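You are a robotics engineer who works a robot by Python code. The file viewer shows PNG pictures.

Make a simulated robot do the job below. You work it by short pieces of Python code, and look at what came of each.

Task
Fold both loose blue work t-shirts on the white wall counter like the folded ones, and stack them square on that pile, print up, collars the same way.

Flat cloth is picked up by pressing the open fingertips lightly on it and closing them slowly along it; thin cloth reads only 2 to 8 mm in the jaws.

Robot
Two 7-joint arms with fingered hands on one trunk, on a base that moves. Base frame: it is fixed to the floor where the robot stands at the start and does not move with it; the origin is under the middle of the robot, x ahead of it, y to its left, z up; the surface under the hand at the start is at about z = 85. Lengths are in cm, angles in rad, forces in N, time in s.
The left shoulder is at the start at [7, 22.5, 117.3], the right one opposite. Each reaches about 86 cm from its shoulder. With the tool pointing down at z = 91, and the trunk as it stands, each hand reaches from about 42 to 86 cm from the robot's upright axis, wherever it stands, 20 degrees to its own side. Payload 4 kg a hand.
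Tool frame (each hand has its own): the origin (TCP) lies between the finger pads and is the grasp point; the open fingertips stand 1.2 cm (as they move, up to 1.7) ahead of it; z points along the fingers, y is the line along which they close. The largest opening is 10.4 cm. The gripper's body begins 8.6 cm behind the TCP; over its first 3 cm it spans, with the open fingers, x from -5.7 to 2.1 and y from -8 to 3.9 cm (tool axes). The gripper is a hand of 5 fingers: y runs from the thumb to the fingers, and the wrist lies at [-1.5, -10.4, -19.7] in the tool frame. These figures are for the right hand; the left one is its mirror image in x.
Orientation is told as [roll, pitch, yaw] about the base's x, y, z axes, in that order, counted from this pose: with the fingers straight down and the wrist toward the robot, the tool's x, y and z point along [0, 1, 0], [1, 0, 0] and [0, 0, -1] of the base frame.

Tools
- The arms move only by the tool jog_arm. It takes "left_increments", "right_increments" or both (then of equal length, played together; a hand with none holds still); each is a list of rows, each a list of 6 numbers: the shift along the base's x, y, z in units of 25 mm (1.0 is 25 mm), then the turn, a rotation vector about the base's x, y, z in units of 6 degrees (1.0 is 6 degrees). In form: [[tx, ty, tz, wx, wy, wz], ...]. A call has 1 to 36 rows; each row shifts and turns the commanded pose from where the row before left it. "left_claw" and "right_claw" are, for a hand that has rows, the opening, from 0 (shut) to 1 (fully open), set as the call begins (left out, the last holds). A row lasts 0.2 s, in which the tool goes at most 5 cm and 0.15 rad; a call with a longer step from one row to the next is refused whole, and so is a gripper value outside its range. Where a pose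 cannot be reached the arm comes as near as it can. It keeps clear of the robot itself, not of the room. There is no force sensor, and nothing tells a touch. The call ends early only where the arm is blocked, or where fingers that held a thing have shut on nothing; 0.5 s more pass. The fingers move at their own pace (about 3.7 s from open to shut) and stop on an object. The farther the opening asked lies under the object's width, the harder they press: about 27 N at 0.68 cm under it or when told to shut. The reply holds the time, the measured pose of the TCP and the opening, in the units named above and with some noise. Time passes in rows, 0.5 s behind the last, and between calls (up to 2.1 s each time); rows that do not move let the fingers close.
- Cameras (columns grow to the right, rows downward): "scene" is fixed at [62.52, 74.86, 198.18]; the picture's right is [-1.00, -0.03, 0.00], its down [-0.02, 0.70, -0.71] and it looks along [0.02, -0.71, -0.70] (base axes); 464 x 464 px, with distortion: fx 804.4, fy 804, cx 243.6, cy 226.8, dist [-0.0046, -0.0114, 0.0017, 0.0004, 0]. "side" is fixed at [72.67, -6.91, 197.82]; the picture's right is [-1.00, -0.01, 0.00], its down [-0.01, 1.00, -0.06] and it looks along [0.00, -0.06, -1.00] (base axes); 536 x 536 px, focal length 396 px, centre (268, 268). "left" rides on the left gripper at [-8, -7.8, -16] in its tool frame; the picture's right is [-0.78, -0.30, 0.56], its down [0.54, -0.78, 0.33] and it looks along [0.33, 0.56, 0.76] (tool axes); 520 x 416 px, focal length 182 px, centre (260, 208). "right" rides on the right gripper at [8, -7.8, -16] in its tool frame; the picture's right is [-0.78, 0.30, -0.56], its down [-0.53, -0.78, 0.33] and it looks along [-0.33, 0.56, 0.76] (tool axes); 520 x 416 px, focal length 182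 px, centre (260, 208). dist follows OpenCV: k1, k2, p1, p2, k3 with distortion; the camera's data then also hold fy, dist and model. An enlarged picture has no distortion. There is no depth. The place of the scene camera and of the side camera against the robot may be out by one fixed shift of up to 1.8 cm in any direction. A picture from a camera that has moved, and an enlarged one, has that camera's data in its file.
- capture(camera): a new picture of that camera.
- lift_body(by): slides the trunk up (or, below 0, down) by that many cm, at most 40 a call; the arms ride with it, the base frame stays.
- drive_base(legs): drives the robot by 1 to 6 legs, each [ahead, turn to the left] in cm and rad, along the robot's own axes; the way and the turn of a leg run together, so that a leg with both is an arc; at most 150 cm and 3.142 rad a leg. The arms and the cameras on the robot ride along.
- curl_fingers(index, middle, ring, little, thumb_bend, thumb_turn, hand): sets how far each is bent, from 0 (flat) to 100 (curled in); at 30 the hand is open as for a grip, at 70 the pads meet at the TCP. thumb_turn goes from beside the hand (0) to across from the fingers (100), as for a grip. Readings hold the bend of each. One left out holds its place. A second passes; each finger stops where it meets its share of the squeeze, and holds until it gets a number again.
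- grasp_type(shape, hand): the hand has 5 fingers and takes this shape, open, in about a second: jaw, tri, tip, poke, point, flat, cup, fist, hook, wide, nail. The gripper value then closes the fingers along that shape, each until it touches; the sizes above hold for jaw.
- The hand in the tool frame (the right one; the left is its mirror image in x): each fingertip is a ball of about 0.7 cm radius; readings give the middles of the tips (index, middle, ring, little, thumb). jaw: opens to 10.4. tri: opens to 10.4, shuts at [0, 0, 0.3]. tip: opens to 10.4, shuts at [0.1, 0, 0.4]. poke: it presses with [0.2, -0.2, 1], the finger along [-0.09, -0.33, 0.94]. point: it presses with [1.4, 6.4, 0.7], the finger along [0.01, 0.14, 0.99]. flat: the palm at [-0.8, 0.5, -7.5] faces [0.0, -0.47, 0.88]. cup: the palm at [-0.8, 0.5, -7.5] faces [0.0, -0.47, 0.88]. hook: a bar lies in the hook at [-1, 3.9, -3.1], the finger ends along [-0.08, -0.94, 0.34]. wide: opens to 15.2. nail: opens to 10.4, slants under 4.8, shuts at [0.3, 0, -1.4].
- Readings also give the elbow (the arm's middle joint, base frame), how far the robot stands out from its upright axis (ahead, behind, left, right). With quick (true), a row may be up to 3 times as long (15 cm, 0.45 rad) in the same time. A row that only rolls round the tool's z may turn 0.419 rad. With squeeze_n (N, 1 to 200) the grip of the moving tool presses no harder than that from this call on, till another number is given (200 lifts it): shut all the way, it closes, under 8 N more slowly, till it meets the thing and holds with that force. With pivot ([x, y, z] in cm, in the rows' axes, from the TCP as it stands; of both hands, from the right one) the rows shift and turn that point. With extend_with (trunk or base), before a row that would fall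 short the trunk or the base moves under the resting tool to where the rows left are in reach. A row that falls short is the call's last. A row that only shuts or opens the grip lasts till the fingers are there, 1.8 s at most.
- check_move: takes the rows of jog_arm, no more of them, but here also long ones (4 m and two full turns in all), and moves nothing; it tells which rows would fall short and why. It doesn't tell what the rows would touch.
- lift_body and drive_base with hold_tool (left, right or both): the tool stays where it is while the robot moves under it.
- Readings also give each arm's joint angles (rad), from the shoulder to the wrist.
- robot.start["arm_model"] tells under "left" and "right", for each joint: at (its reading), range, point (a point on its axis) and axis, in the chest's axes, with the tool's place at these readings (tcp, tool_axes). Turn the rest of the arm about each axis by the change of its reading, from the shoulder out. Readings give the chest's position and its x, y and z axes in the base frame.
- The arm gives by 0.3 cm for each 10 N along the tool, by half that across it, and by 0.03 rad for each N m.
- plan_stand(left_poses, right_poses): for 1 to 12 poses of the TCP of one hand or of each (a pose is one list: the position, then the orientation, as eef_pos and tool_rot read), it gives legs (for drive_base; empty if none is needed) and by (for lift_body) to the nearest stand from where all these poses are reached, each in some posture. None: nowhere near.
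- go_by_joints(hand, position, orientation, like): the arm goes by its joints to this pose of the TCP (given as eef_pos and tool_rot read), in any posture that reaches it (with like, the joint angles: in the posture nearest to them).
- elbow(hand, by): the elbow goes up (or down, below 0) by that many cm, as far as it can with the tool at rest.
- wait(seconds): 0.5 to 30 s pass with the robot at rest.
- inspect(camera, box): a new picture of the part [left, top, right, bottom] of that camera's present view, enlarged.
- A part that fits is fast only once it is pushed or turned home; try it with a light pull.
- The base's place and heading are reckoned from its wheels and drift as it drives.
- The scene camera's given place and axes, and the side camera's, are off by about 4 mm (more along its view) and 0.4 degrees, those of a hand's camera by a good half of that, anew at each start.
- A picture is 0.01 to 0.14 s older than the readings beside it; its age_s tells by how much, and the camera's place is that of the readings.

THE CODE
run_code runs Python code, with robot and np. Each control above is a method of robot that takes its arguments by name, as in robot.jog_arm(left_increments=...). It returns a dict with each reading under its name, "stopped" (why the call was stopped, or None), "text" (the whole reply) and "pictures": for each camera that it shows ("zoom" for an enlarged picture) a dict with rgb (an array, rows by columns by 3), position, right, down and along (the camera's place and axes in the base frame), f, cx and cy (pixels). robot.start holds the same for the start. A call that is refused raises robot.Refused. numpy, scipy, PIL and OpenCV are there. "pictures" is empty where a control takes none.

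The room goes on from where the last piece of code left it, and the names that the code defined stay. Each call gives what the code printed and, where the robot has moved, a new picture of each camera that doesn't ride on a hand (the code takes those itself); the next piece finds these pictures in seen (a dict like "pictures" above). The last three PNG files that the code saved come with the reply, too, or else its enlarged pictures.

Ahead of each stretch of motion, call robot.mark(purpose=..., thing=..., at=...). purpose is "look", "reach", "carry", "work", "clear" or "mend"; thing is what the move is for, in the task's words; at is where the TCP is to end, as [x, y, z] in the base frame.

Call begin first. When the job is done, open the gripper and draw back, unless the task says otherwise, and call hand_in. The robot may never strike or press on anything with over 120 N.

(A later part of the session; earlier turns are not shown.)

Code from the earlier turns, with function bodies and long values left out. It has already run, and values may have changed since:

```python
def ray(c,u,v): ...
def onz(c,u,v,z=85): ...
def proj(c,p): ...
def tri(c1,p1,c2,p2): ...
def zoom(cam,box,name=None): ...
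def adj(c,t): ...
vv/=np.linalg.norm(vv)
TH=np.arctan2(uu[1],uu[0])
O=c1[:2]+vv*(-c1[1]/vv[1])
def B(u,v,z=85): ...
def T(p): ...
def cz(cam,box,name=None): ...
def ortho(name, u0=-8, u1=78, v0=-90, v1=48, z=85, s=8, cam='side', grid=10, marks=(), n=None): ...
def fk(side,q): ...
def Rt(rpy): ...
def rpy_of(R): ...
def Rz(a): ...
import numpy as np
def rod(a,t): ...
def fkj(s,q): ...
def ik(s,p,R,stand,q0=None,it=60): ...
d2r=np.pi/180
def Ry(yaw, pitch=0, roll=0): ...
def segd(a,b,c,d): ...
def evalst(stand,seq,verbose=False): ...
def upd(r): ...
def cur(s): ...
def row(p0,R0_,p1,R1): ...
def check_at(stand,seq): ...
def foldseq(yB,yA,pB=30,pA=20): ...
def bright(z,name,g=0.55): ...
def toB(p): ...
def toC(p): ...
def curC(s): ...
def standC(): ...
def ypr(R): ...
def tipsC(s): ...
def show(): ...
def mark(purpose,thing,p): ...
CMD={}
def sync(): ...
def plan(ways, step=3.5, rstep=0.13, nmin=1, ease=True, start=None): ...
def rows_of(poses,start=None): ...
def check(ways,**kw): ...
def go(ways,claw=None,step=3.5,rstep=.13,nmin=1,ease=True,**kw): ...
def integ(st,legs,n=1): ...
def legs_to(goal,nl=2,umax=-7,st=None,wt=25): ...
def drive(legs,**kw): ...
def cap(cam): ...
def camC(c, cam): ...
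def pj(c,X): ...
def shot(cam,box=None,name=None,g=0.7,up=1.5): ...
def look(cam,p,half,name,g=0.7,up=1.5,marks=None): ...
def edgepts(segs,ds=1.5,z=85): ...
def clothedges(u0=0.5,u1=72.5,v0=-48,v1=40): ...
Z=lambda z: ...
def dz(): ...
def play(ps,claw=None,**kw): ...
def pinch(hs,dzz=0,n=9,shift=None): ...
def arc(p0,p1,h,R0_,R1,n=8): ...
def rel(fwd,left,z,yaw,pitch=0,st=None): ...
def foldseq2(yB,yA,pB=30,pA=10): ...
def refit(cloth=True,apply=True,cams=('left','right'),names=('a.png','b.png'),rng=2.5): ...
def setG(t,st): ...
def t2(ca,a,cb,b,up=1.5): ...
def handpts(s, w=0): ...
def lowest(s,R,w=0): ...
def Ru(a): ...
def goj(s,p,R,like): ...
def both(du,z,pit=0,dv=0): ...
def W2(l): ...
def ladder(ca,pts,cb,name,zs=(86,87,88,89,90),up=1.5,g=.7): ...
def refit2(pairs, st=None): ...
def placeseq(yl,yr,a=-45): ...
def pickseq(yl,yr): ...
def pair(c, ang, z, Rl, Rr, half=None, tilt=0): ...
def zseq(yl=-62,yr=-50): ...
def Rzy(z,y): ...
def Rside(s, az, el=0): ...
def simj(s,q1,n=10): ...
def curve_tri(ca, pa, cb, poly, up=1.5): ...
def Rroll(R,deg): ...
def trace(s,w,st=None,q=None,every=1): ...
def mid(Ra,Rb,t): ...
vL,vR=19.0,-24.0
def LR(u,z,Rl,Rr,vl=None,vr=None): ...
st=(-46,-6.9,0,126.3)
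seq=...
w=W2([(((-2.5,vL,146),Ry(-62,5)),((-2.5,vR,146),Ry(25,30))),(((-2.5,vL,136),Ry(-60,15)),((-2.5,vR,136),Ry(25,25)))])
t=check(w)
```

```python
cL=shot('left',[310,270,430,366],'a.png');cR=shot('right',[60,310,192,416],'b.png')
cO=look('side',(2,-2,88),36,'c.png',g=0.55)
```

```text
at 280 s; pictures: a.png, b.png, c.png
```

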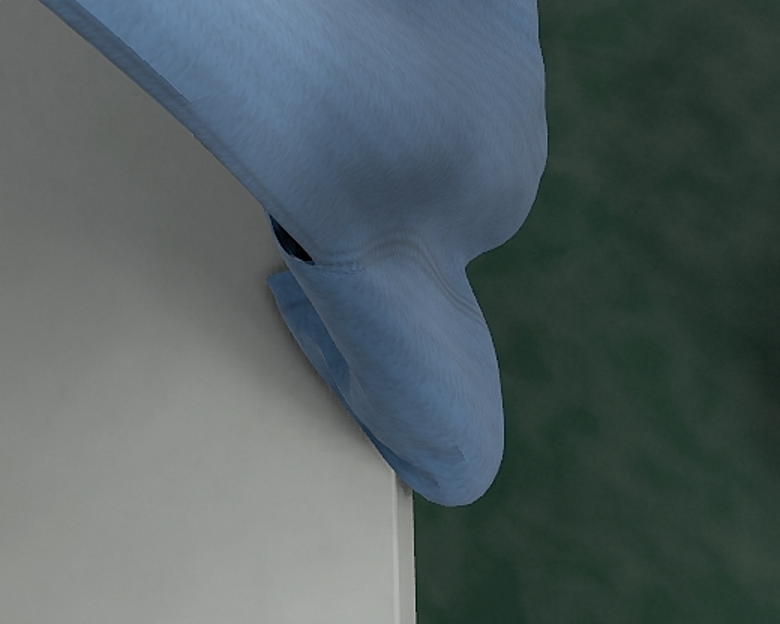

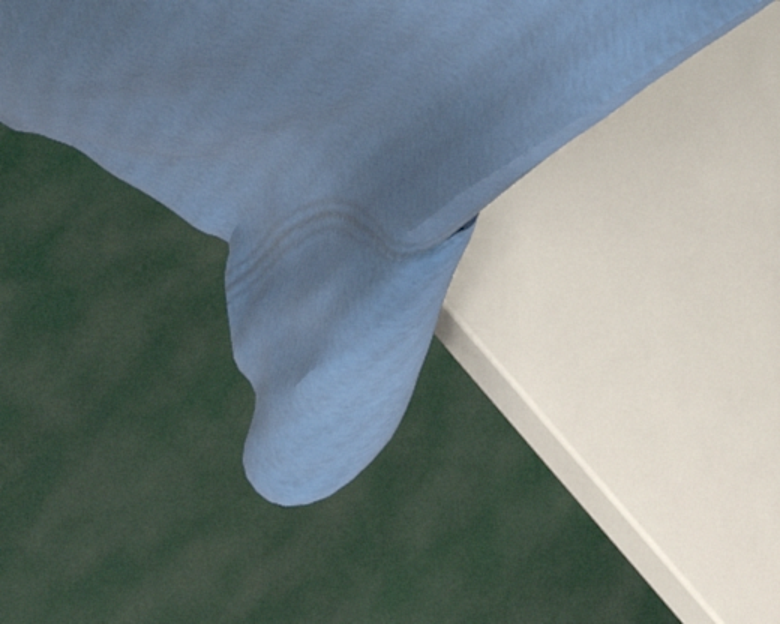

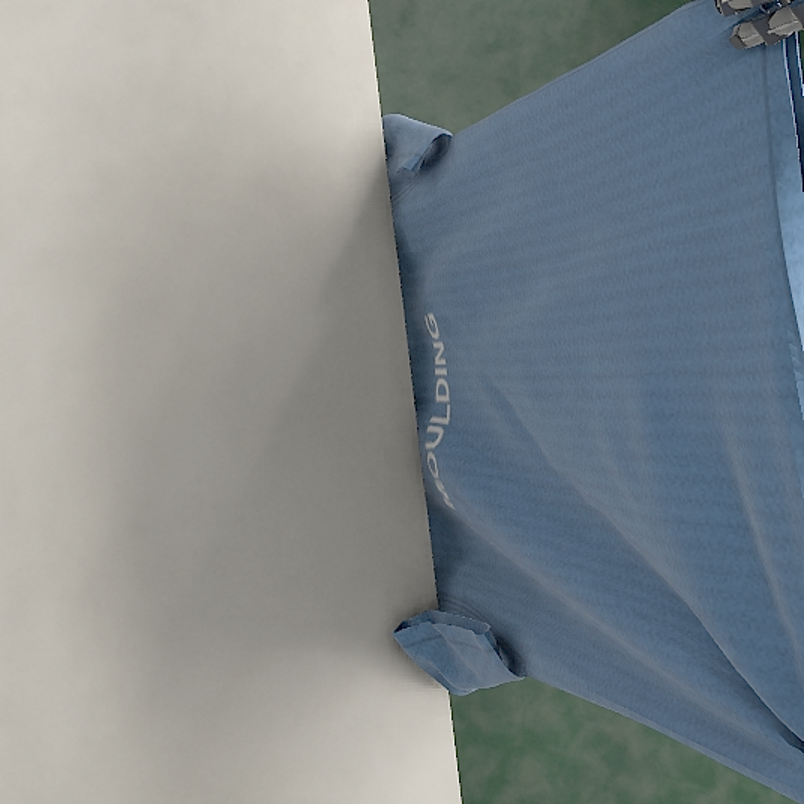

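```python
def both(u,z,Rl,Rr,vl=None,vr=None): return (((u,vL if vl is None else vl,z),Rl),((u,vR if vr is None else vr,z),Rr))
w=W2([both(-4,124,Ry(-58,15),Ry(28,20)),both(-3,113,Ry(-55,15),Ry(28,15)),both(8,103,Ry(-50,20),Ry(25,20)),both(26,99,Ry(-42,30),Ry(20,30))])
t=check(w);print(t)
if 'every row' in t:
    go(w,step=3);show()
    cL=shot('left',None,'a.png');cR=shot('right',None,'b.png')
```

```text
every row is in reach
t 285.1 stopped None stand [-45.81  -6.73  -0.6  126.25]
  left [26.01 19.05 98.97] [-42.02  30.02   0.11] w 0.0 q [1.281, 0.855, -1.573, 1.105, -0.412, 0.449, 1.752]
  right [ 26.03 -23.98  99.05] [19.97 29.68  0.17] w 0.0 q [1.381, 0.728, -1.752, 1.452, 0.188, -0.372, 1.415]
at 285 s; pictures: scene, side, a.png, b.png
```

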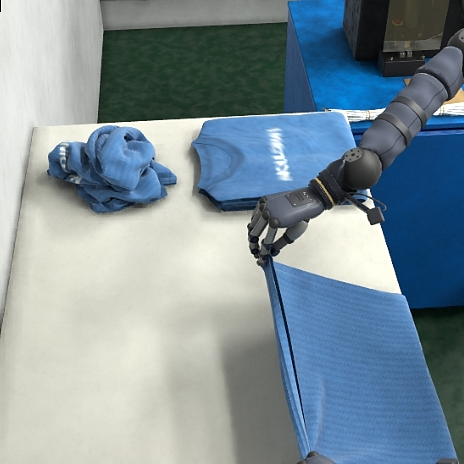

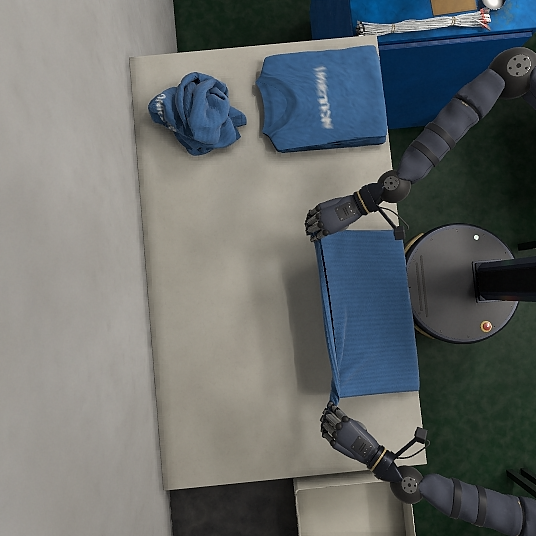

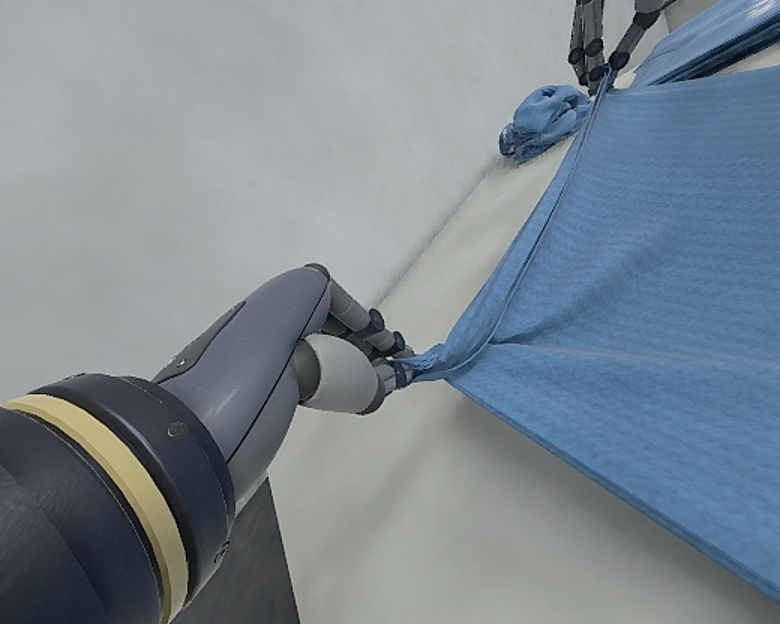

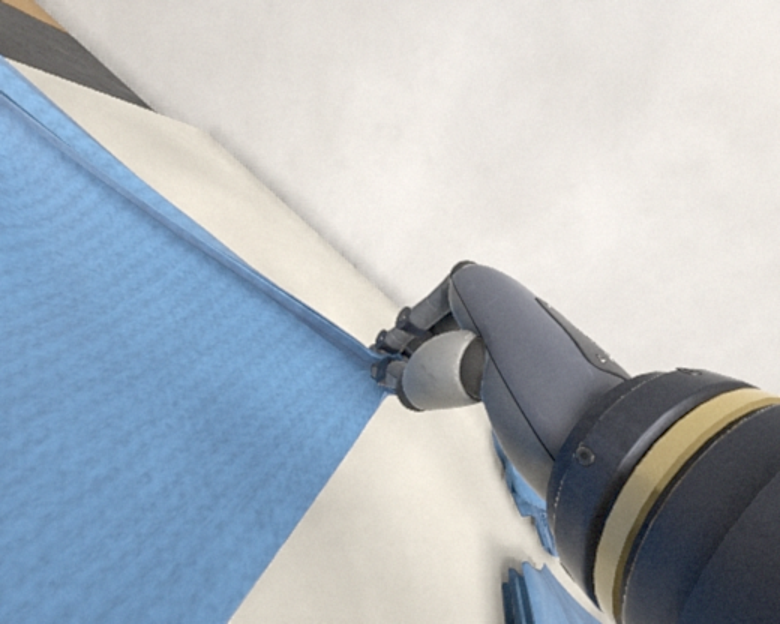

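```python
drive([[34.5,0.01]]);show()
ortho('a.png',-15,78,-55,48,z=85.5,s=8)
```

```text
t 290.3 stopped None stand [-10.92  -7.21  -0.25 126.24]
  left [60.38 19.06 98.91] [-41.5   30.02   0.11] w 0.0 q [1.281, 0.857, -1.573, 1.108, -0.412, 0.445, 1.752]
  right [ 60.76 -23.96  98.99] [20.49 29.68  0.23] w 0.0 q [1.379, 0.73, -1.751, 1.454, 0.187, -0.375, 1.415]
Traceback (most recent call last):
  File "code120", line 2, in <module>
    ortho('a.png',-15,78,-55,48,z=85.5,s=8)
    ~~~~~^^^^^^^^^^^^^^^^^^^^^^^^^^^^^^^^^^
  File "code7", line 34, in ortho
    X=np.stack([O[0]+UU*uu[0]+VV*vv[0],O[1]+UU*uu[1]+VV*vv[1],np.full_like(UU,z)],-1)
                        ~~^^^
TypeError: 'int' object is not subscriptable
at 290 s; pictures: scene, side
```

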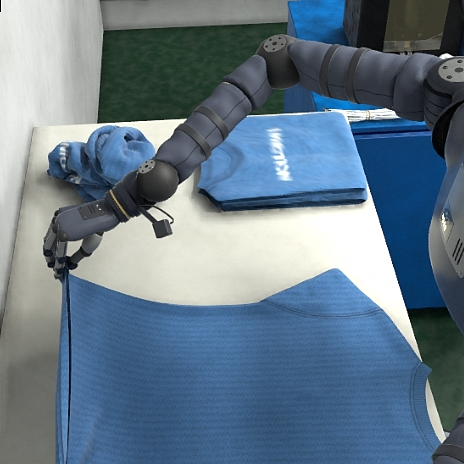

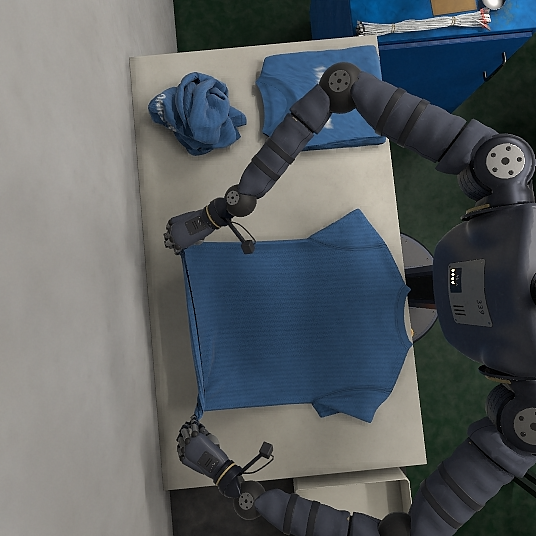

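```python
print(vv,TH,O)
uu=np.array([np.cos(TH),np.sin(TH)])
import types
used=set()
for k,f in list(globals().items()):
    if isinstance(f,types.FunctionType) and f.__globals__ is globals():
        def names(co):
            s=set(co.co_names)
            for c in co.co_consts:
                if isinstance(c,types.CodeType):s|=names(c)
            return s
        used|={n for n in names(f.__code__) if n in globals() and not callable(globals()[n]) and not isinstance(globals()[n],types.ModuleType)}
print(sorted(used))
ortho('a.png',-15,78,-55,48,z=85.5,s=8)
```

```text
[-0.11  0.99] 0.11113477045382318 [32.91  0.  ]
['AM', 'AX', 'CAL', 'CMD', 'G', 'O', 'P', 'PT', 'R0', 'ST', 'TA', 'TABLE', 'TH', 'THK', 'USE_THK', 'd2r', 'robot', 'uu', 'vL', 'vR', 'vv', 'x']
at 290 s; pictures: a.png
```

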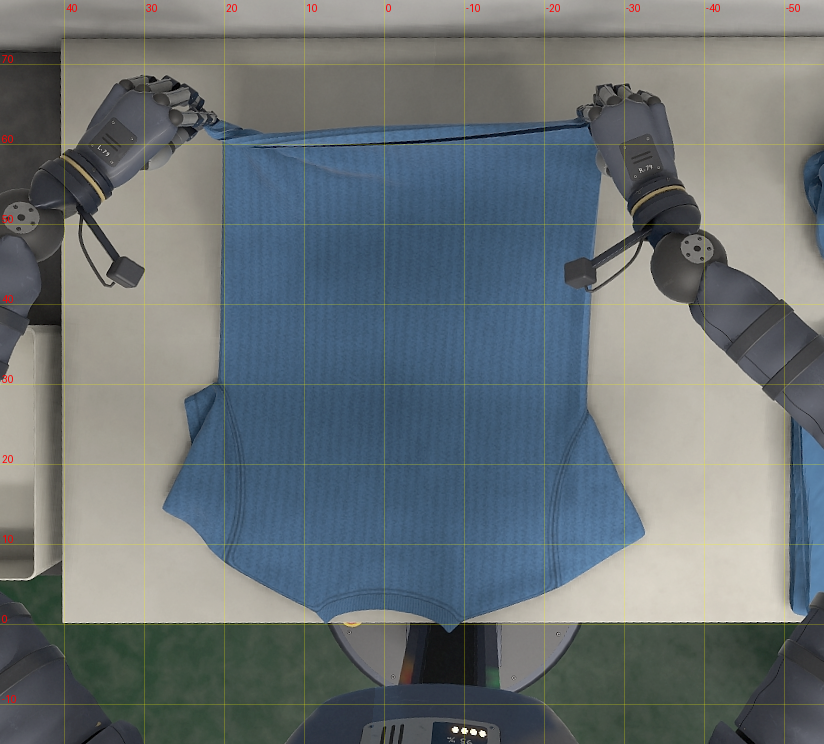

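```python
w=W2([(((63.5,19.5,93),Ry(-36,26)),((65,-24,93),Ry(20,24))),(((65,20,87.6),Ry(-32,22)),((67,-24,87.4),Ry(20,18)))])
t=check(w);print(t)
if 'every row' in t:
    go(w,step=2.5);show()
    ortho('a.png',-15,78,-55,48,z=85.5,s=8)
    cL=look('left',CMD['left'][0],10,'b.png');cR=look('right',CMD['right'][0],10,'c.png')
```

```text
every row is in reach
t 292.9 stopped None stand [-10.91  -7.21  -0.25 126.25]
  left [65.02 20.05 87.68] [-32.22  22.     0.4 ] w 0.0 q [1.162, 0.525, -1.58, 0.564, -0.398, 0.469, 1.716]
  right [ 66.89 -24.    87.5 ] [19.69 18.39 -0.11] w 0.0 q [1.41, 0.272, -2.302, 0.716, 0.679, 0.014, 1.417]
at 293 s; pictures: scene, side, a.png, b.png, c.png
```

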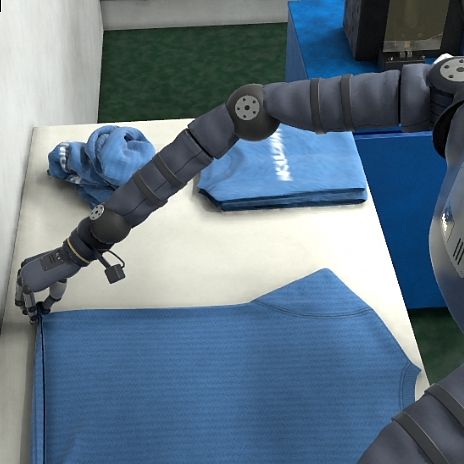

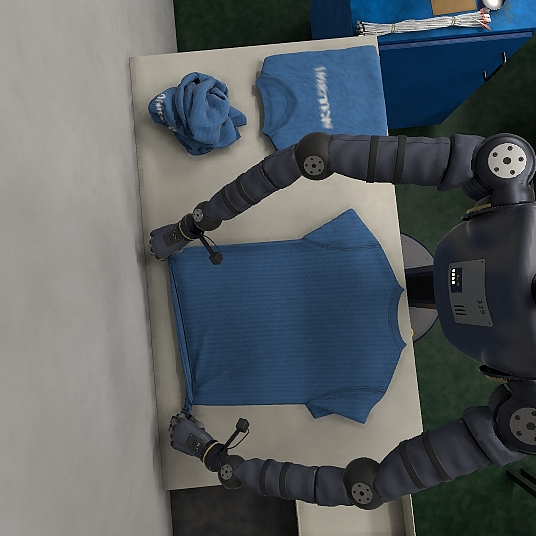

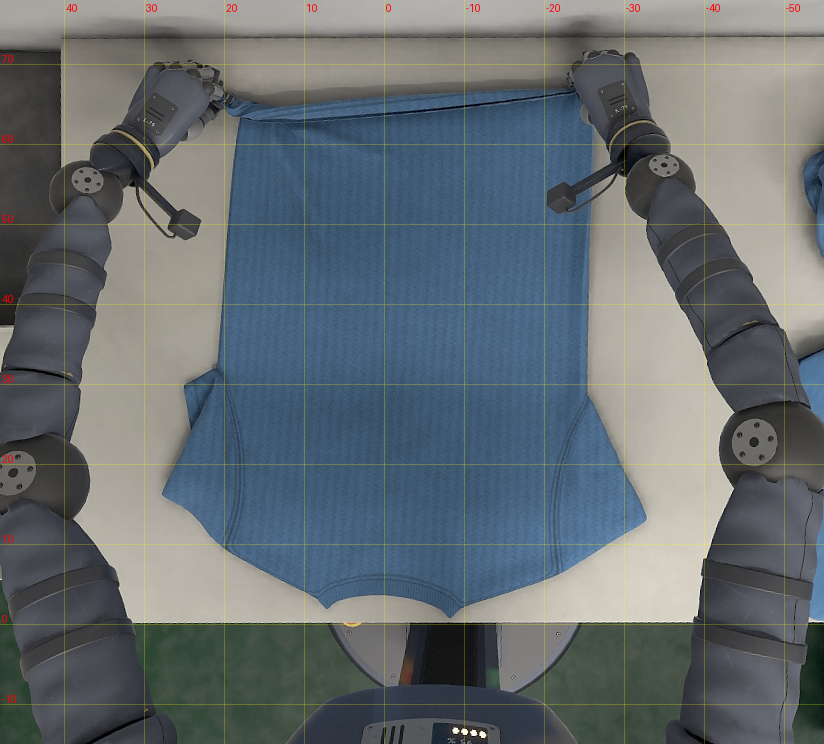

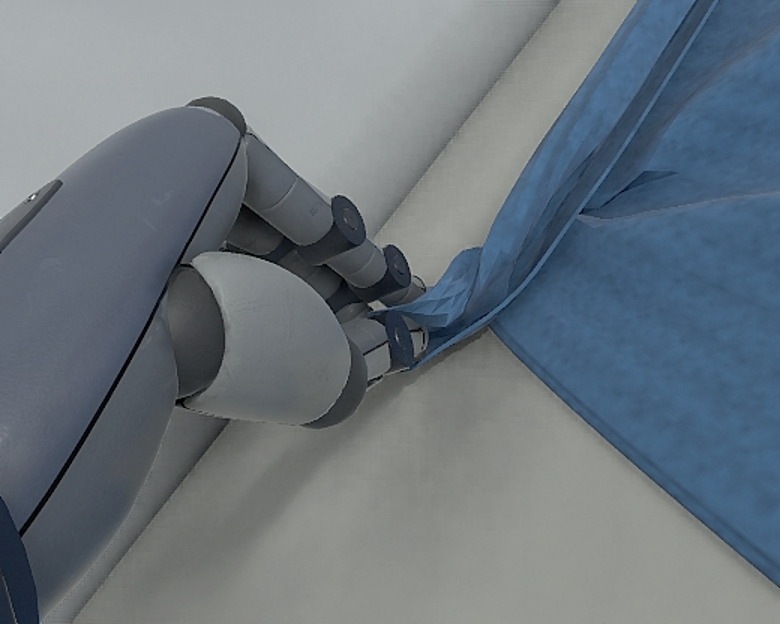

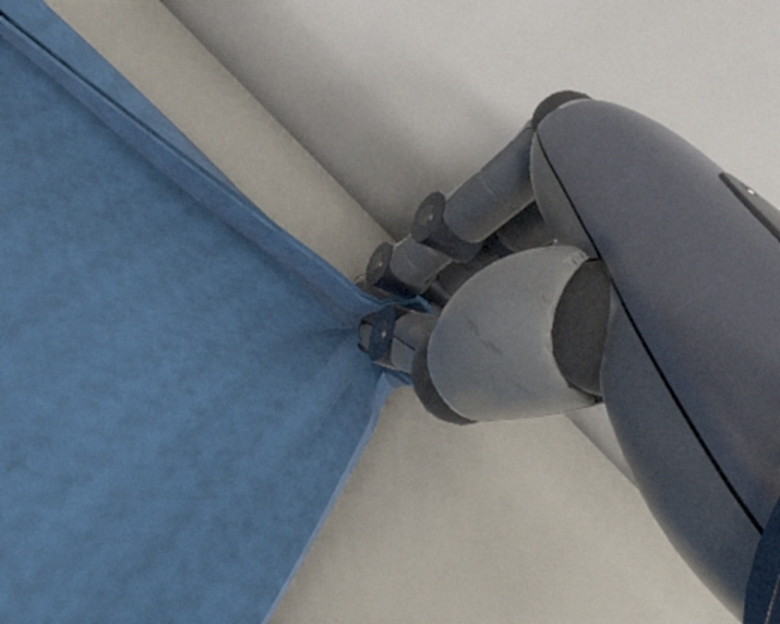

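```python
mark('clear','blue t-shirt',(58,25,99))
pl,Rl=CMD['left'];pr,Rr=CMD['right']
ps={'left':[(pl+np.array([0,0.1*k,0]),Rl) for k in range(1,6)],'right':[(pr+np.array([-0.1*k,0,0]),Rr) for k in range(1,6)]}
play(ps,claw={'left':3.6,'right':3.0})
w=W2([(((65,23,92),Rl),((66,-26.5,92),Rr)),(((58,27,100),Ry(-30,20)),((58,-31,100),Ry(20,18)))])
t=check(w);print(t)
go(w);show()
ortho('a.png',-15,78,-55,48,z=85.5,s=8)
ortho('b.png',52,76,-32,30,z=86,s=16,grid=5)
```

```text
every row is in reach
t 296.5 stopped None stand [-10.91  -7.21  -0.25 126.24]
  left [58.05 27.03 99.99] [-30.1   20.11   0.11] w 3.78 q [1.583, 0.981, -1.97, 1.236, -0.599, 0.335, 2.176]
  right [ 57.82 -30.95 100.06] [19.97 17.99 -0.  ] w 3.16 q [1.841, 0.735, -2.349, 1.499, 0.574, -0.211, 1.419]
at 296 s; pictures: scene, side, a.png, b.png
```

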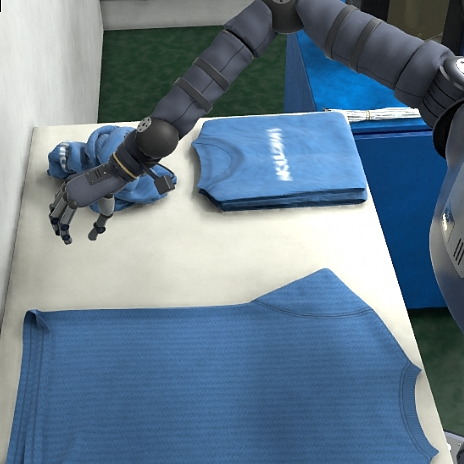

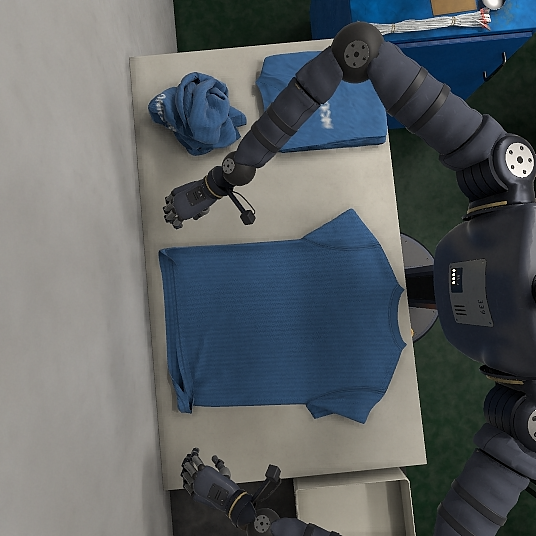

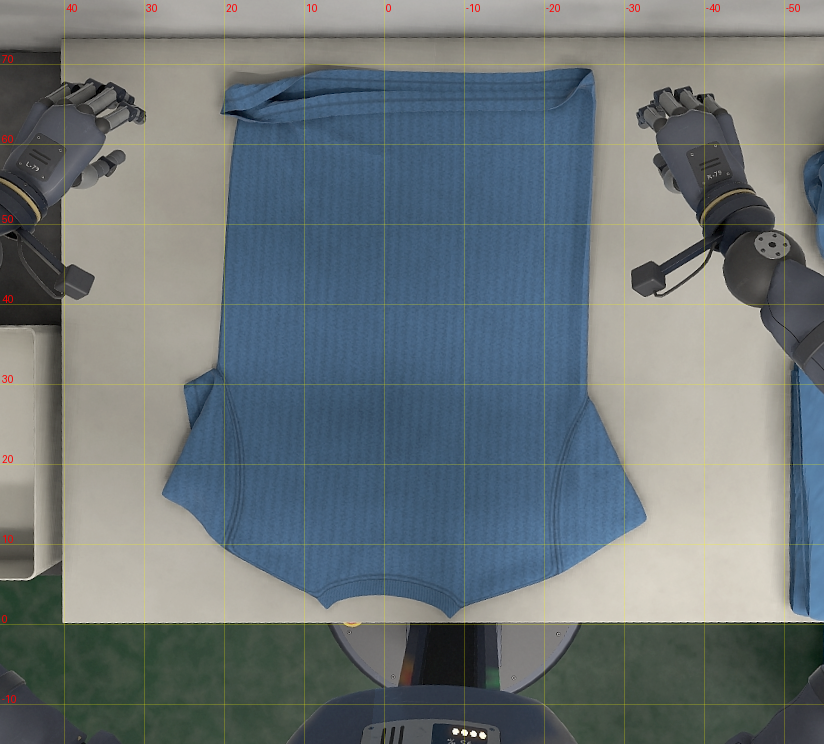

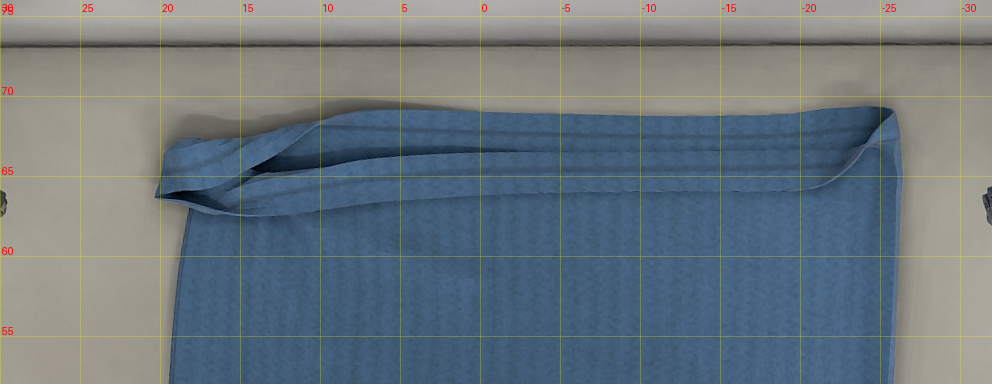

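```python
RLd=Ry(-25,10);RRd=Ry(25,10)
print(lowest('left',RLd,0),lowest('right',RRd,0),lowest('left',Ry(0),4.4),lowest('left',Ry(0),0))
st_=(-36,-7.1,-0.004,126.2)
print(check_at(st_,[{'left':((11.7,18,92),RLd),'right':((8.5,-20,92),RRd)},{'left':((6,18.5,86.2),RLd),'right':((5.5,-20,86.2),RRd)}]))
for goal in [(-17,19,-77*d2r,126.2)]:
    print(legs_to(goal,2,st=st_),legs_to(goal,3,st=st_))
```

```text
(np.float64(-1.13), 4) (np.float64(-1.13), 4) (np.float64(-1.1), 0) (np.float64(-1.1), 0)
every row is in reach
[[41.46, -1.405], [-51.84, 0.066]] [[28.37, -0.247], [-2.23, -1.026], [-29.21, -0.068]]
at 296 s; pictures: scene, side
```

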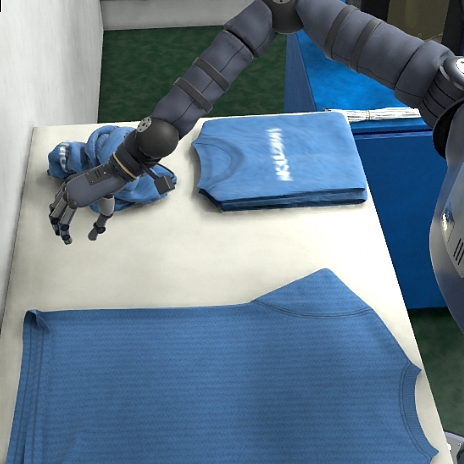

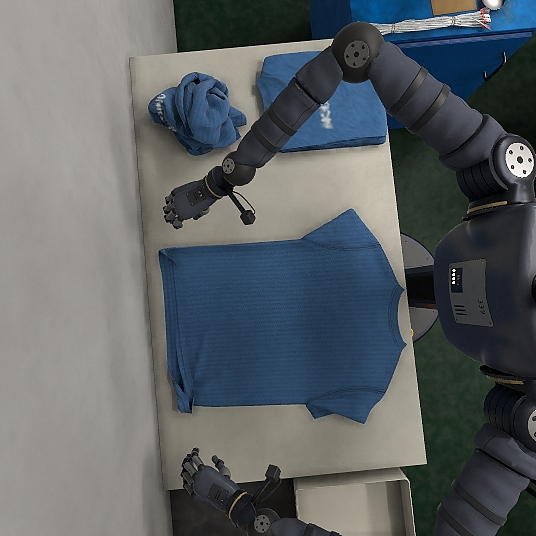

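```python
mark('reach','blue t-shirt shoulders',(11.7,18,86.2))
drive([[-25,0]]);show()
w=W2([(((18,20,96),RLd),((16,-23,96),RRd)),(((11.9,17.8,89),RLd),((8.7,-19.8,89),RRd))])
t=check(w);print(t)
if 'every row' in t:
    go(w,claw={'left':0,'right':0});show()
    refit(cloth=False,apply=False)
    ortho('c.png',-15,40,-40,40,z=88,s=10,marks=[tuple(tipsC(s)[i][:2]) for s in('left','right') for i in (0,1,4)])
```

```text
t 298.7 stopped None stand [-36.72  -7.47   0.15 126.24]
  left [ 32.57  27.26 100.05] [-29.99  20.11   0.11] w 3.78 q [1.581, 0.981, -1.969, 1.232, -0.597, 0.337, 2.173]
  right [ 32.58 -30.75 100.16] [20.2  18.11 -0.  ] w 3.16 q [1.843, 0.733, -2.353, 1.496, 0.578, -0.209, 1.417]
every row is in reach
t 303.9 stopped None stand [-36.73  -7.47   0.15 126.24]
  left [11.98 17.8  88.86] [-24.83  10.03   0.  ] w 0.0 q [-0.035, 0.347, 0.096, 2.033, -2.485, 1.223, 2.801]
  right [  8.74 -19.84  88.89] [24.79 10.03 -0.23] w 0.0 q [1.428, 0.848, -2.152, 2.176, 0.082, -0.881, 1.625]
refit n 3 left 3 n_u 0 n_v 3 shift [-0.    0.23] deg -0.16 med res 0.01
at 304 s; pictures: scene, side, a.png, b.png, c.png
```

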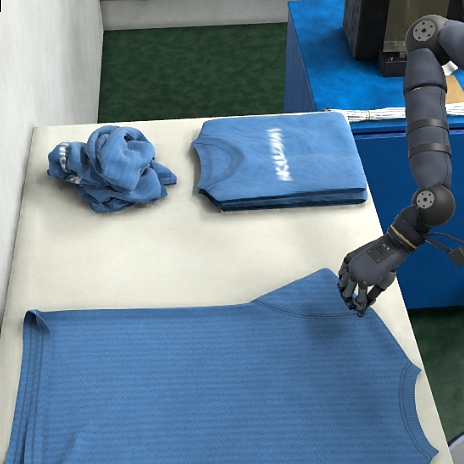

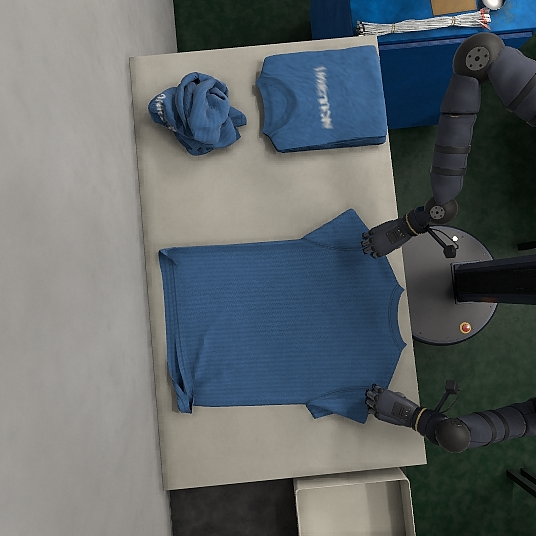

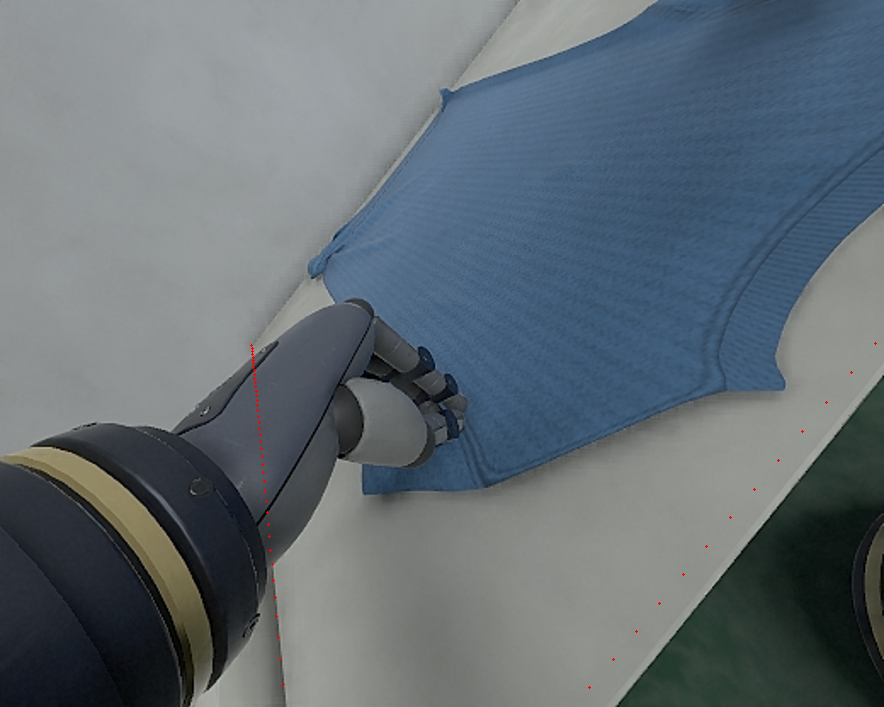

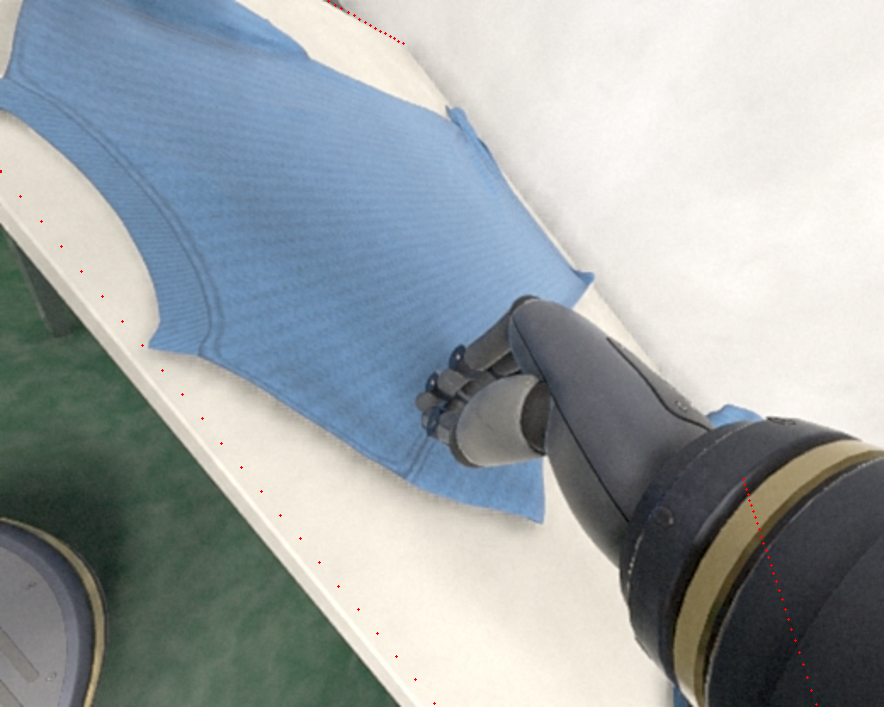

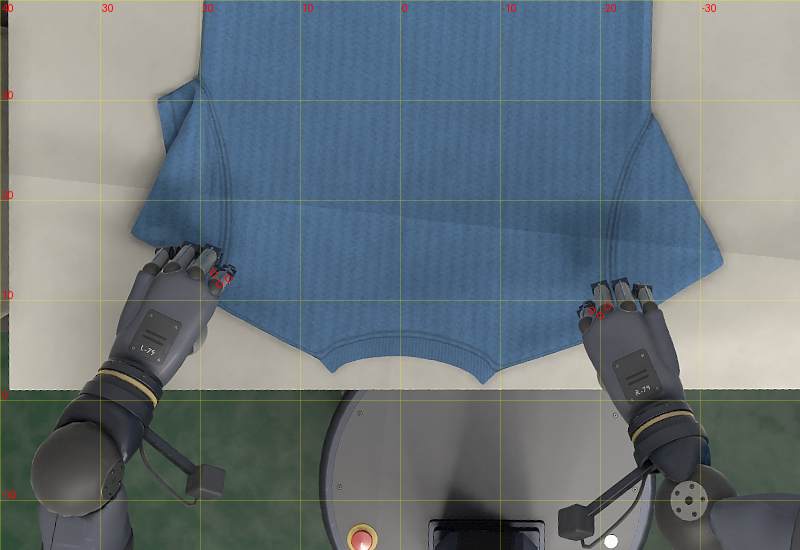

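```python
cL=shot('left',None,None);cR=shot('right',None,None)
pairs=[(onz(cL,785/1.7,390/1.7,85.4),(1.9,7.2)),(onz(cL,364/1.7,494/1.7,85.6),(16.2,27.8)),(onz(cR,149/1.7,348/1.7,85.4),(0.7,-8.1)),(onz(cR,543/1.7,522/1.7,85.6),(13.2,-32.8))]
print(pairs);refit2(pairs);show()
w1=W2([(((12.2,17.6,86.2),RLd),((9.0,-19.8,86.2),RRd))])
w2=W2([(((12.2,17.6,86.2),RLd),((9.0,-19.8,86.2),RRd)),(((6.7,17.3,86.2),RLd),((5.8,-20.4,86.2),RRd))])
print(check(w2))
```

```text
[(array([ 1.13,  7.37, 85.4 ]), (1.9, 7.2)), (array([16.37, 28.07, 85.6 ]), (16.2, 27.8)), (array([ 0.05, -8.35, 85.4 ]), (0.7, -8.1)), (array([ 13.04, -32.95,  85.6 ]), (13.2, -32.8))]
refit2 [ 0.36 -0.11] 0.13394765031815659 [-0.44  0.15  0.45  0.28 -0.29 -0.28  0.26 -0.15]
t 303.9 stopped None stand [-36.37  -7.59   0.28 126.24]
  left [12.28 17.8  88.86] [-24.7   10.03   0.  ] w 0.0 q [-0.035, 0.347, 0.096, 2.033, -2.485, 1.223, 2.801]
  right [  9.13 -19.84  88.89] [24.92 10.03 -0.23] w 0.0 q [1.428, 0.848, -2.152, 2.176, 0.082, -0.881, 1.625]
every row is in reach
at 304 s; pictures: scene, side
```

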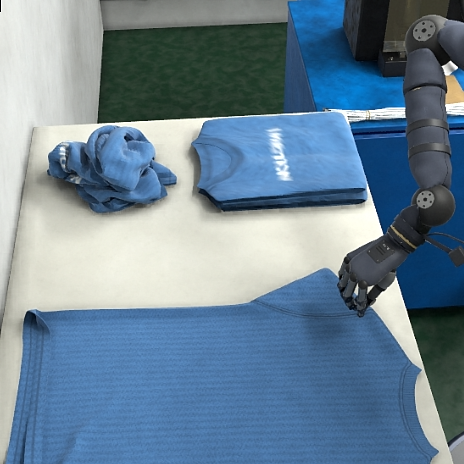

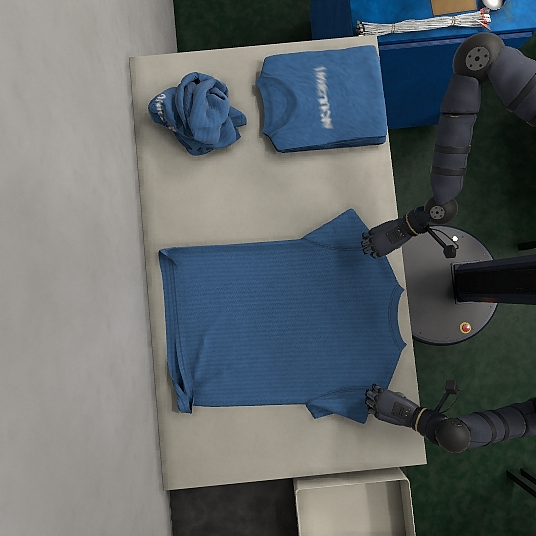

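```python
mark('work','blue t-shirt: slide it square',(6.7,16.3,86.2))
go(w1,nmin=3);print(dz())
go(W2([(((6.6,16.3,86.2),RLd),((5.8,-21.3,86.2),RRd))]),nmin=6);show()
ortho('a.png',-15,78,-55,48,z=85.5,s=8)
```

```text
left meas-cmd [0.09 0.01 0.06] z 86.26 w 0.0 tips z [ 0.44  0.31  0.18 -1.14  0.22]
   right meas-cmd [0.07 0.05 0.09] z 86.29 w 0.0 tips z [ 0.38  0.44 -0.01 -1.21  0.01]
None
t 306.7 stopped None stand [-36.36  -7.59   0.28 126.25]
  left [ 6.7  16.32 86.3 ] [-25.21  10.2    0.11] w 0.0 q [-0.234, 0.255, 0.143, 2.145, -2.515, 1.168, 2.716]
  right [  6.   -21.27  86.3 ] [25.09 10.2  -0.17] w 0.0 q [1.311, 0.908, -2.157, 2.204, -0.073, -0.901, 1.655]
at 307 s; pictures: scene, side, a.png
```

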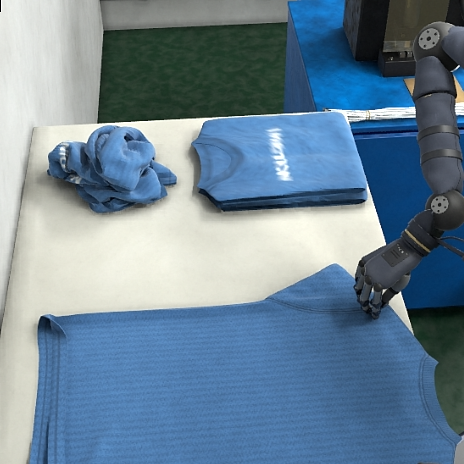

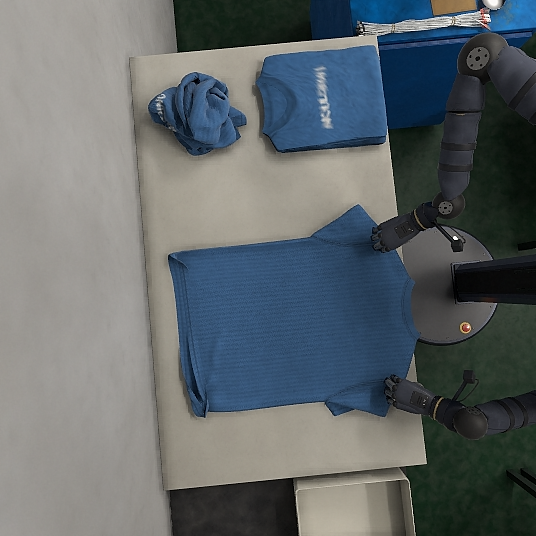

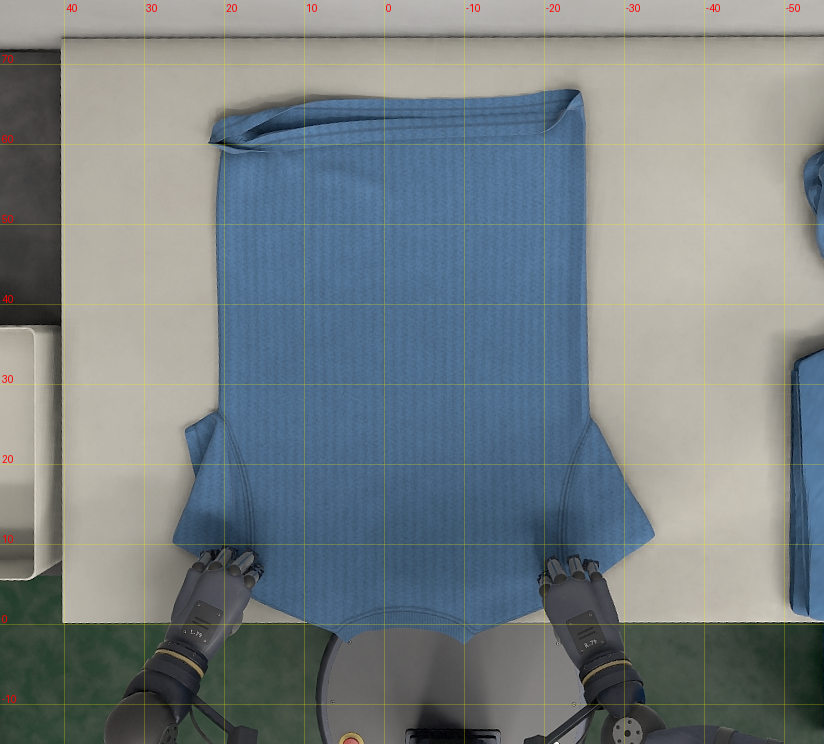

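```python
print(Ru(42)@np.array([0,0,-1.]))
def foldseq(side,ps,ph,es,eh,Rs,Rh,ts=42,th=35):
    sg=1 if side=='right' else -1   # tips lean toward the shirt's middle at the end
    near,far=('right','left') if side=='right' else ('left','right')
    out=[]
    for t,hs,hh in ((0,0,0),(.5,9,4),(1,0,0)):
        a=np.array(ps)*(1-t)+np.array(es)*t+Z(hs);b=np.array(ph)*(1-t)+np.array(eh)*t+Z(hh)
        out.append({near:(a,Ru(sg*ts*t)@Rs),far:(b,Ru(sg*th*t)@Rh)})
    return out
seqR=foldseq('right',(13,-30.5,86.4),(63.5,-22.5,86.2),(13,-1,88),(63.5,-9.5,87.3),Ry(10),Ry(-10))
best=[]
for bu in (-25,-20,-15,-10):
  for bv in (-5,5,12,19):
    for hd in (-40,-55,-70,-85):
      for ch in (126,116):
        if np.hypot(bu-4,bv-41)<30:continue
        r_=evalst((bu,bv,hd*d2r,ch),seqR)
        if r_[0]<.3:best.append((round(r_[3],1),round(r_[2],1),round(r_[1],1),bu,bv,hd,ch))
for b in sorted(best,key=lambda b:max(b[0]-58,40-b[1]))[:20]:print(b)
```

```text
[ 0.    0.67 -0.74]
(np.float64(63.2), np.float64(31.6), np.float64(31.5), -20, 5, -55, 126)
(np.float64(60.8), np.float64(31.6), np.float64(26.9), -20, 5, -55, 116)
(np.float64(56.9), np.float64(31.6), np.float64(25.9), -20, 5, -70, 116)
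(np.float64(59.5), np.float64(31.5), np.float64(32.8), -20, 5, -70, 126)
(np.float64(63.2), np.float64(30.9), np.float64(34.5), -15, 12, -55, 126)
(np.float64(60.8), np.float64(30.9), np.float64(30.3), -15, 12, -55, 116)
(np.float64(63.2), np.float64(30.3), np.float64(27.4), -25, -5, -55, 126)
(np.float64(60.8), np.float64(30.3), np.float64(22.1), -25, -5, -55, 116)
(np.float64(61.9), np.float64(28.1), np.float64(28.6), -15, 5, -40, 116)
(np.float64(59.2), np.float64(28.1), np.float64(35.1), -15, 5, -55, 126)
(np.float64(56.6), np.float64(28.1), np.float64(28.8), -15, 5, -55, 116)
(np.float64(55.4), np.float64(28.1), np.float64(34.1), -15, 5, -70, 126)
(np.float64(52.6), np.float64(28.1), np.float64(26.4), -15, 5, -70, 116)
(np.float64(62.8), np.float64(26.4), np.float64(31.8), -10, 12, -40, 116)
(np.float64(59.7), np.float64(26.4), np.float64(38.1), -10, 12, -55, 126)
(np.float64(57.1), np.float64(26.4), np.float64(32.6), -10, 12, -55, 116)
(np.float64(63.3), np.float64(25.8), np.float64(29.4), -20, -5, -40, 126)
(np.float64(60.9), np.float64(25.8), np.float64(24.6), -20, -5, -40, 116)
(np.float64(58.9), np.float64(25.8), np.float64(30.3), -20, -5, -55, 126)
(np.float64(56.3), np.float64(25.8), np.float64(23.6), -20, -5, -55, 116)
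at 307 s; pictures: none, as the robot has not moved
```

```python
up=lambda st_,h:{s:(np.array(st_[s][0])+Z(h),st_[s][1]) for s in st_}
cur_up={s:(CMD[s][0]+Z(12),CMD[s][1]) for s in CMD}
for st_ in [(-20,5,-70,126.2),(-17,10,-70,126.2),(-18,12,-75,126.2),(-15,12,-65,126.2),(-17,10,-70,118),(-15,15,-70,120)]:
    s4=(st_[0],st_[1],st_[2]*d2r,st_[3])
    print(st_,np.round(evalst(s4,seqR),1),legs_to(s4,2))
    print('   ',check_at(s4,[up(seqR[0],10)]+seqR)[:330])
```

```text
(-20, 5, -70, 126.2) [ 0.1 32.9 31.5 59.6] [[30.7, 0.508], [-15.76, -1.735]]
    left hand would fall short: row 1, 2, 3, 4 (row 1: joint 5, 7 at its end (1 is at the shoulder); short by 21.3 cm and 0.681 rad; another posture of the arm reaches the last pose; with extend_with the robot looks for a place from which the rows are in reach)
(-17, 10, -70, 126.2) [ 1.2 35.  31.9 59.4] [[35.23, 1.019], [-12.52, -2.246]]
    left hand would fall short: row 1, 2, 3, 4 (row 1: joint 5, 7 at its end (1 is at the shoulder); short by 22.9 cm and 0.785 rad; another posture of the arm reaches the last pose; with extend_with the robot looks for a place from which the rows are in reach)
(-18, 12, -75, 126.2) [5.5 0.  0.  0. ] [[40.04, -1.329], [-43.76, 0.015]]
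    left hand would fall short: row 1, 2, 3, 4 (row 1: joint 5, 7 at its end (1 is at the shoulder); short by 23.0 cm and 0.768 rad; another posture of the arm reaches the last pose; with extend_with the robot looks for a place from which the rows are in reach)
(-15, 12, -65, 126.2) [ 0.8 36.2 30.8 60.2] [[37.52, 1.176], [-10.11, -2.315]]
    left hand would fall short: row 1, 2, 3, 4 (row 1: joint 5, 7 at its end (1 is at the shoulder); short by 23.2 cm and 0.82 rad; another posture of the arm reaches the last pose; with extend_with the robot looks for a place from which the rows are in reach)
(-17, 10, -70, 118) [ 1.4 29.9 31.9 57.2] [[35.23, 1.019], [-12.52, -2.246]]
    left hand would fall short: row 1, 2, 3, 4 (row 1: joint 5, 7 at its end (1 is at the shoulder); short by 24.7 cm and 0.803 rad; another posture of the arm reaches the last pose; with extend_with the robot looks for a place from which the rows are in reach)
(-15, 15, -70, 120) [6. 0. 0. 0.] [[47.49, -1.636], [-54.3, 0.409]]
    left hand would fall short: row 1, 2, 3, 4 (row 1: joint 5, 7 at its end (1 is at the shoulder); short by 25.5 cm and 0.873 rad; another posture of the arm reaches the last pose; with extend_with the robot looks for a place from which the rows are in reach)
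at 312 s; pictures: scene, side
```

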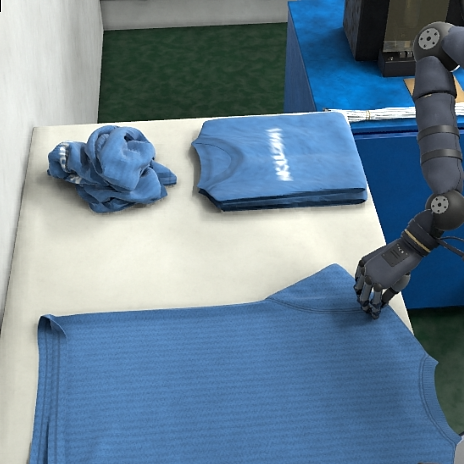

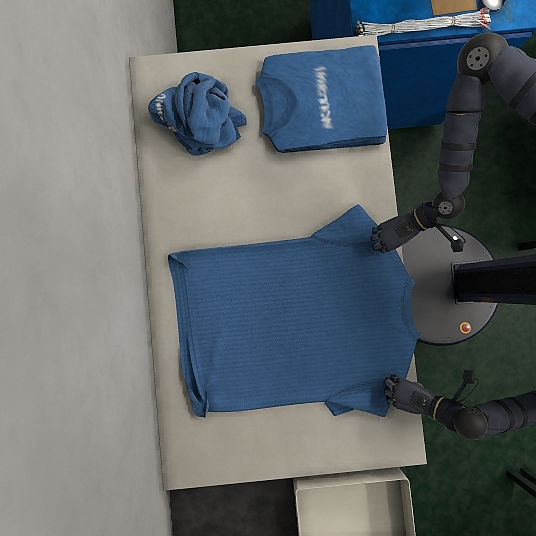

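```python
sR=(-20,5,-70*d2r,126.2)
print(legs_to(sR,3),legs_to(sR,3,wt=60))
# joint solutions at the side stand for the far (left) hand
for like in ([1.3,0.8,-1.9,1.5,0,-0.3,1.0],[0.5,0.8,-0.8,1.5,-1,0.6,1.5]):
    q=np.array(like,float)
    for st in [up(seqR[0],10)]+seqR:
        e,q,pts,_=ik('left',*st['left'],sR,q);print(round(e,1),q)
    print()
pL=np.array([22,24,104.]);RL_=Ry(5,10)
for like in ([1.3,0.8,-1.9,1.7,0,-0.5,1.3],[0.6,0.7,-1,1.7,-1.2,0.3,2.2]):
    e,q,pts,_=ik('left',pL,RL_,standC(),np.array(like));print(e,q)
```

```text
[[21.36, -0.048], [4.96, -0.753], [-17.82, -0.426]] [[25.6, -0.334], [2.67, -0.501], [-21.35, -0.392]]
0.0 [ 1.37  1.26 -1.64  1.08  1.04 -0.95  1.13]
0.0 [ 1.18  1.12 -1.7   0.88  1.07 -0.72  1.22]
0.0 [ 1.32  1.21 -1.75  1.01  1.   -1.05  1.06]
0.0 [ 1.24  1.14 -1.84  0.91  0.96 -1.15  0.98]

0.0 [ 1.05  1.24 -1.15  1.08  0.91 -1.04  1.05]
0.0 [ 0.92  1.11 -1.21  0.88  0.89 -0.83  1.12]
0.0 [ 1.01  1.2  -1.26  1.01  0.83 -1.14  0.98]
0.0 [ 0.97  1.14 -1.35  0.91  0.76 -1.24  0.89]

0.007494372479016176 [ 1.75  1.15 -1.94  1.96  0.78 -0.92  1.23]
0.003461097067980896 [ 2.17  0.99 -2.5   1.96  0.77 -0.73  1.49]
at 312 s; pictures: none, as the robot has not moved
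```

```python
mark('clear','blue t-shirt',(14,20,103))
w=W2([(((7,16.5,90),RLd),((6,-21.3,90),RRd)),(((16,21,104),Ry(-25,10)),((10,-12,102),Ry(45,8)))])
t=check(w);print(t)
if 'every row' in t:
    go(w);show()
    pL=np.array([20,32,104.]);RL_=Ry(5,5)
    e,qL,pts,_=ik('left',pL,RL_,standC(),np.array([1.3,1.1,-1.5,1.9,0.5,-0.9,1.2]));print(e,qL)
    simj('left',qL)
```

```text
every row is in reach
t 313.8 stopped None stand [-36.37  -7.59   0.28 126.31]
  left [ 16.12  20.99 103.95] [-25.21   9.97   0.  ] w 0.0 q [0.37, 0.384, 0.201, 2.054, -2.389, 1.681, 2.878]
  right [ 10.09 -11.99 101.96] [44.92  8.02  0.11] w 0.0 q [1.901, 0.679, -2.175, 2.194, 0.716, -0.613, 1.241]
0.00825467510304896 [ 1.43  1.33 -1.52  1.87  1.01 -0.93  0.81]
0.0 [ 16.    21.17 104.01] wrist [  4.19  28.35 121.6 ] elbow [-16.72  27.74  98.64]
0.11 [ 18.42  11.67 111.59] wrist [  6.12  25.2  124.47] elbow [-14.14  30.53 101.53]
0.22 [ 16.92   3.91 118.46] wrist [  7.38  22.53 126.38] elbow [-12.26  33.18 104.8 ]
0.33 [ 14.88  -0.5  124.43] wrist [  8.25  20.67 127.35] elbow [-11.13  35.69 108.28]
0.44 [ 15.32  -1.53 129.03] wrist [  8.9   19.85 127.53] elbow [-10.79  38.03 111.82]
0.56 [ 19.24   0.5  130.92] wrist [  9.4   20.22 127.11] elbow [-11.24  40.19 115.26]
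0.67 [ 25.01   5.7  128.67] wrist [  9.69  21.82 126.32] elbow [-12.45  42.15 118.45]
0.78 [ 29.07  13.96 122.06] wrist [  9.63  24.55 125.3 ] elbow [-14.34  43.88 121.23]
0.89 [ 27.84  23.76 112.81] wrist [  9.05  28.19 124.12] elbow [-16.84  45.35 123.48]
1.0 [ 19.99  32.   104.  ] wrist [  7.78  32.44 122.74] elbow [-19.81  46.53 125.07]
at 314 s; pictures: scene, side
```

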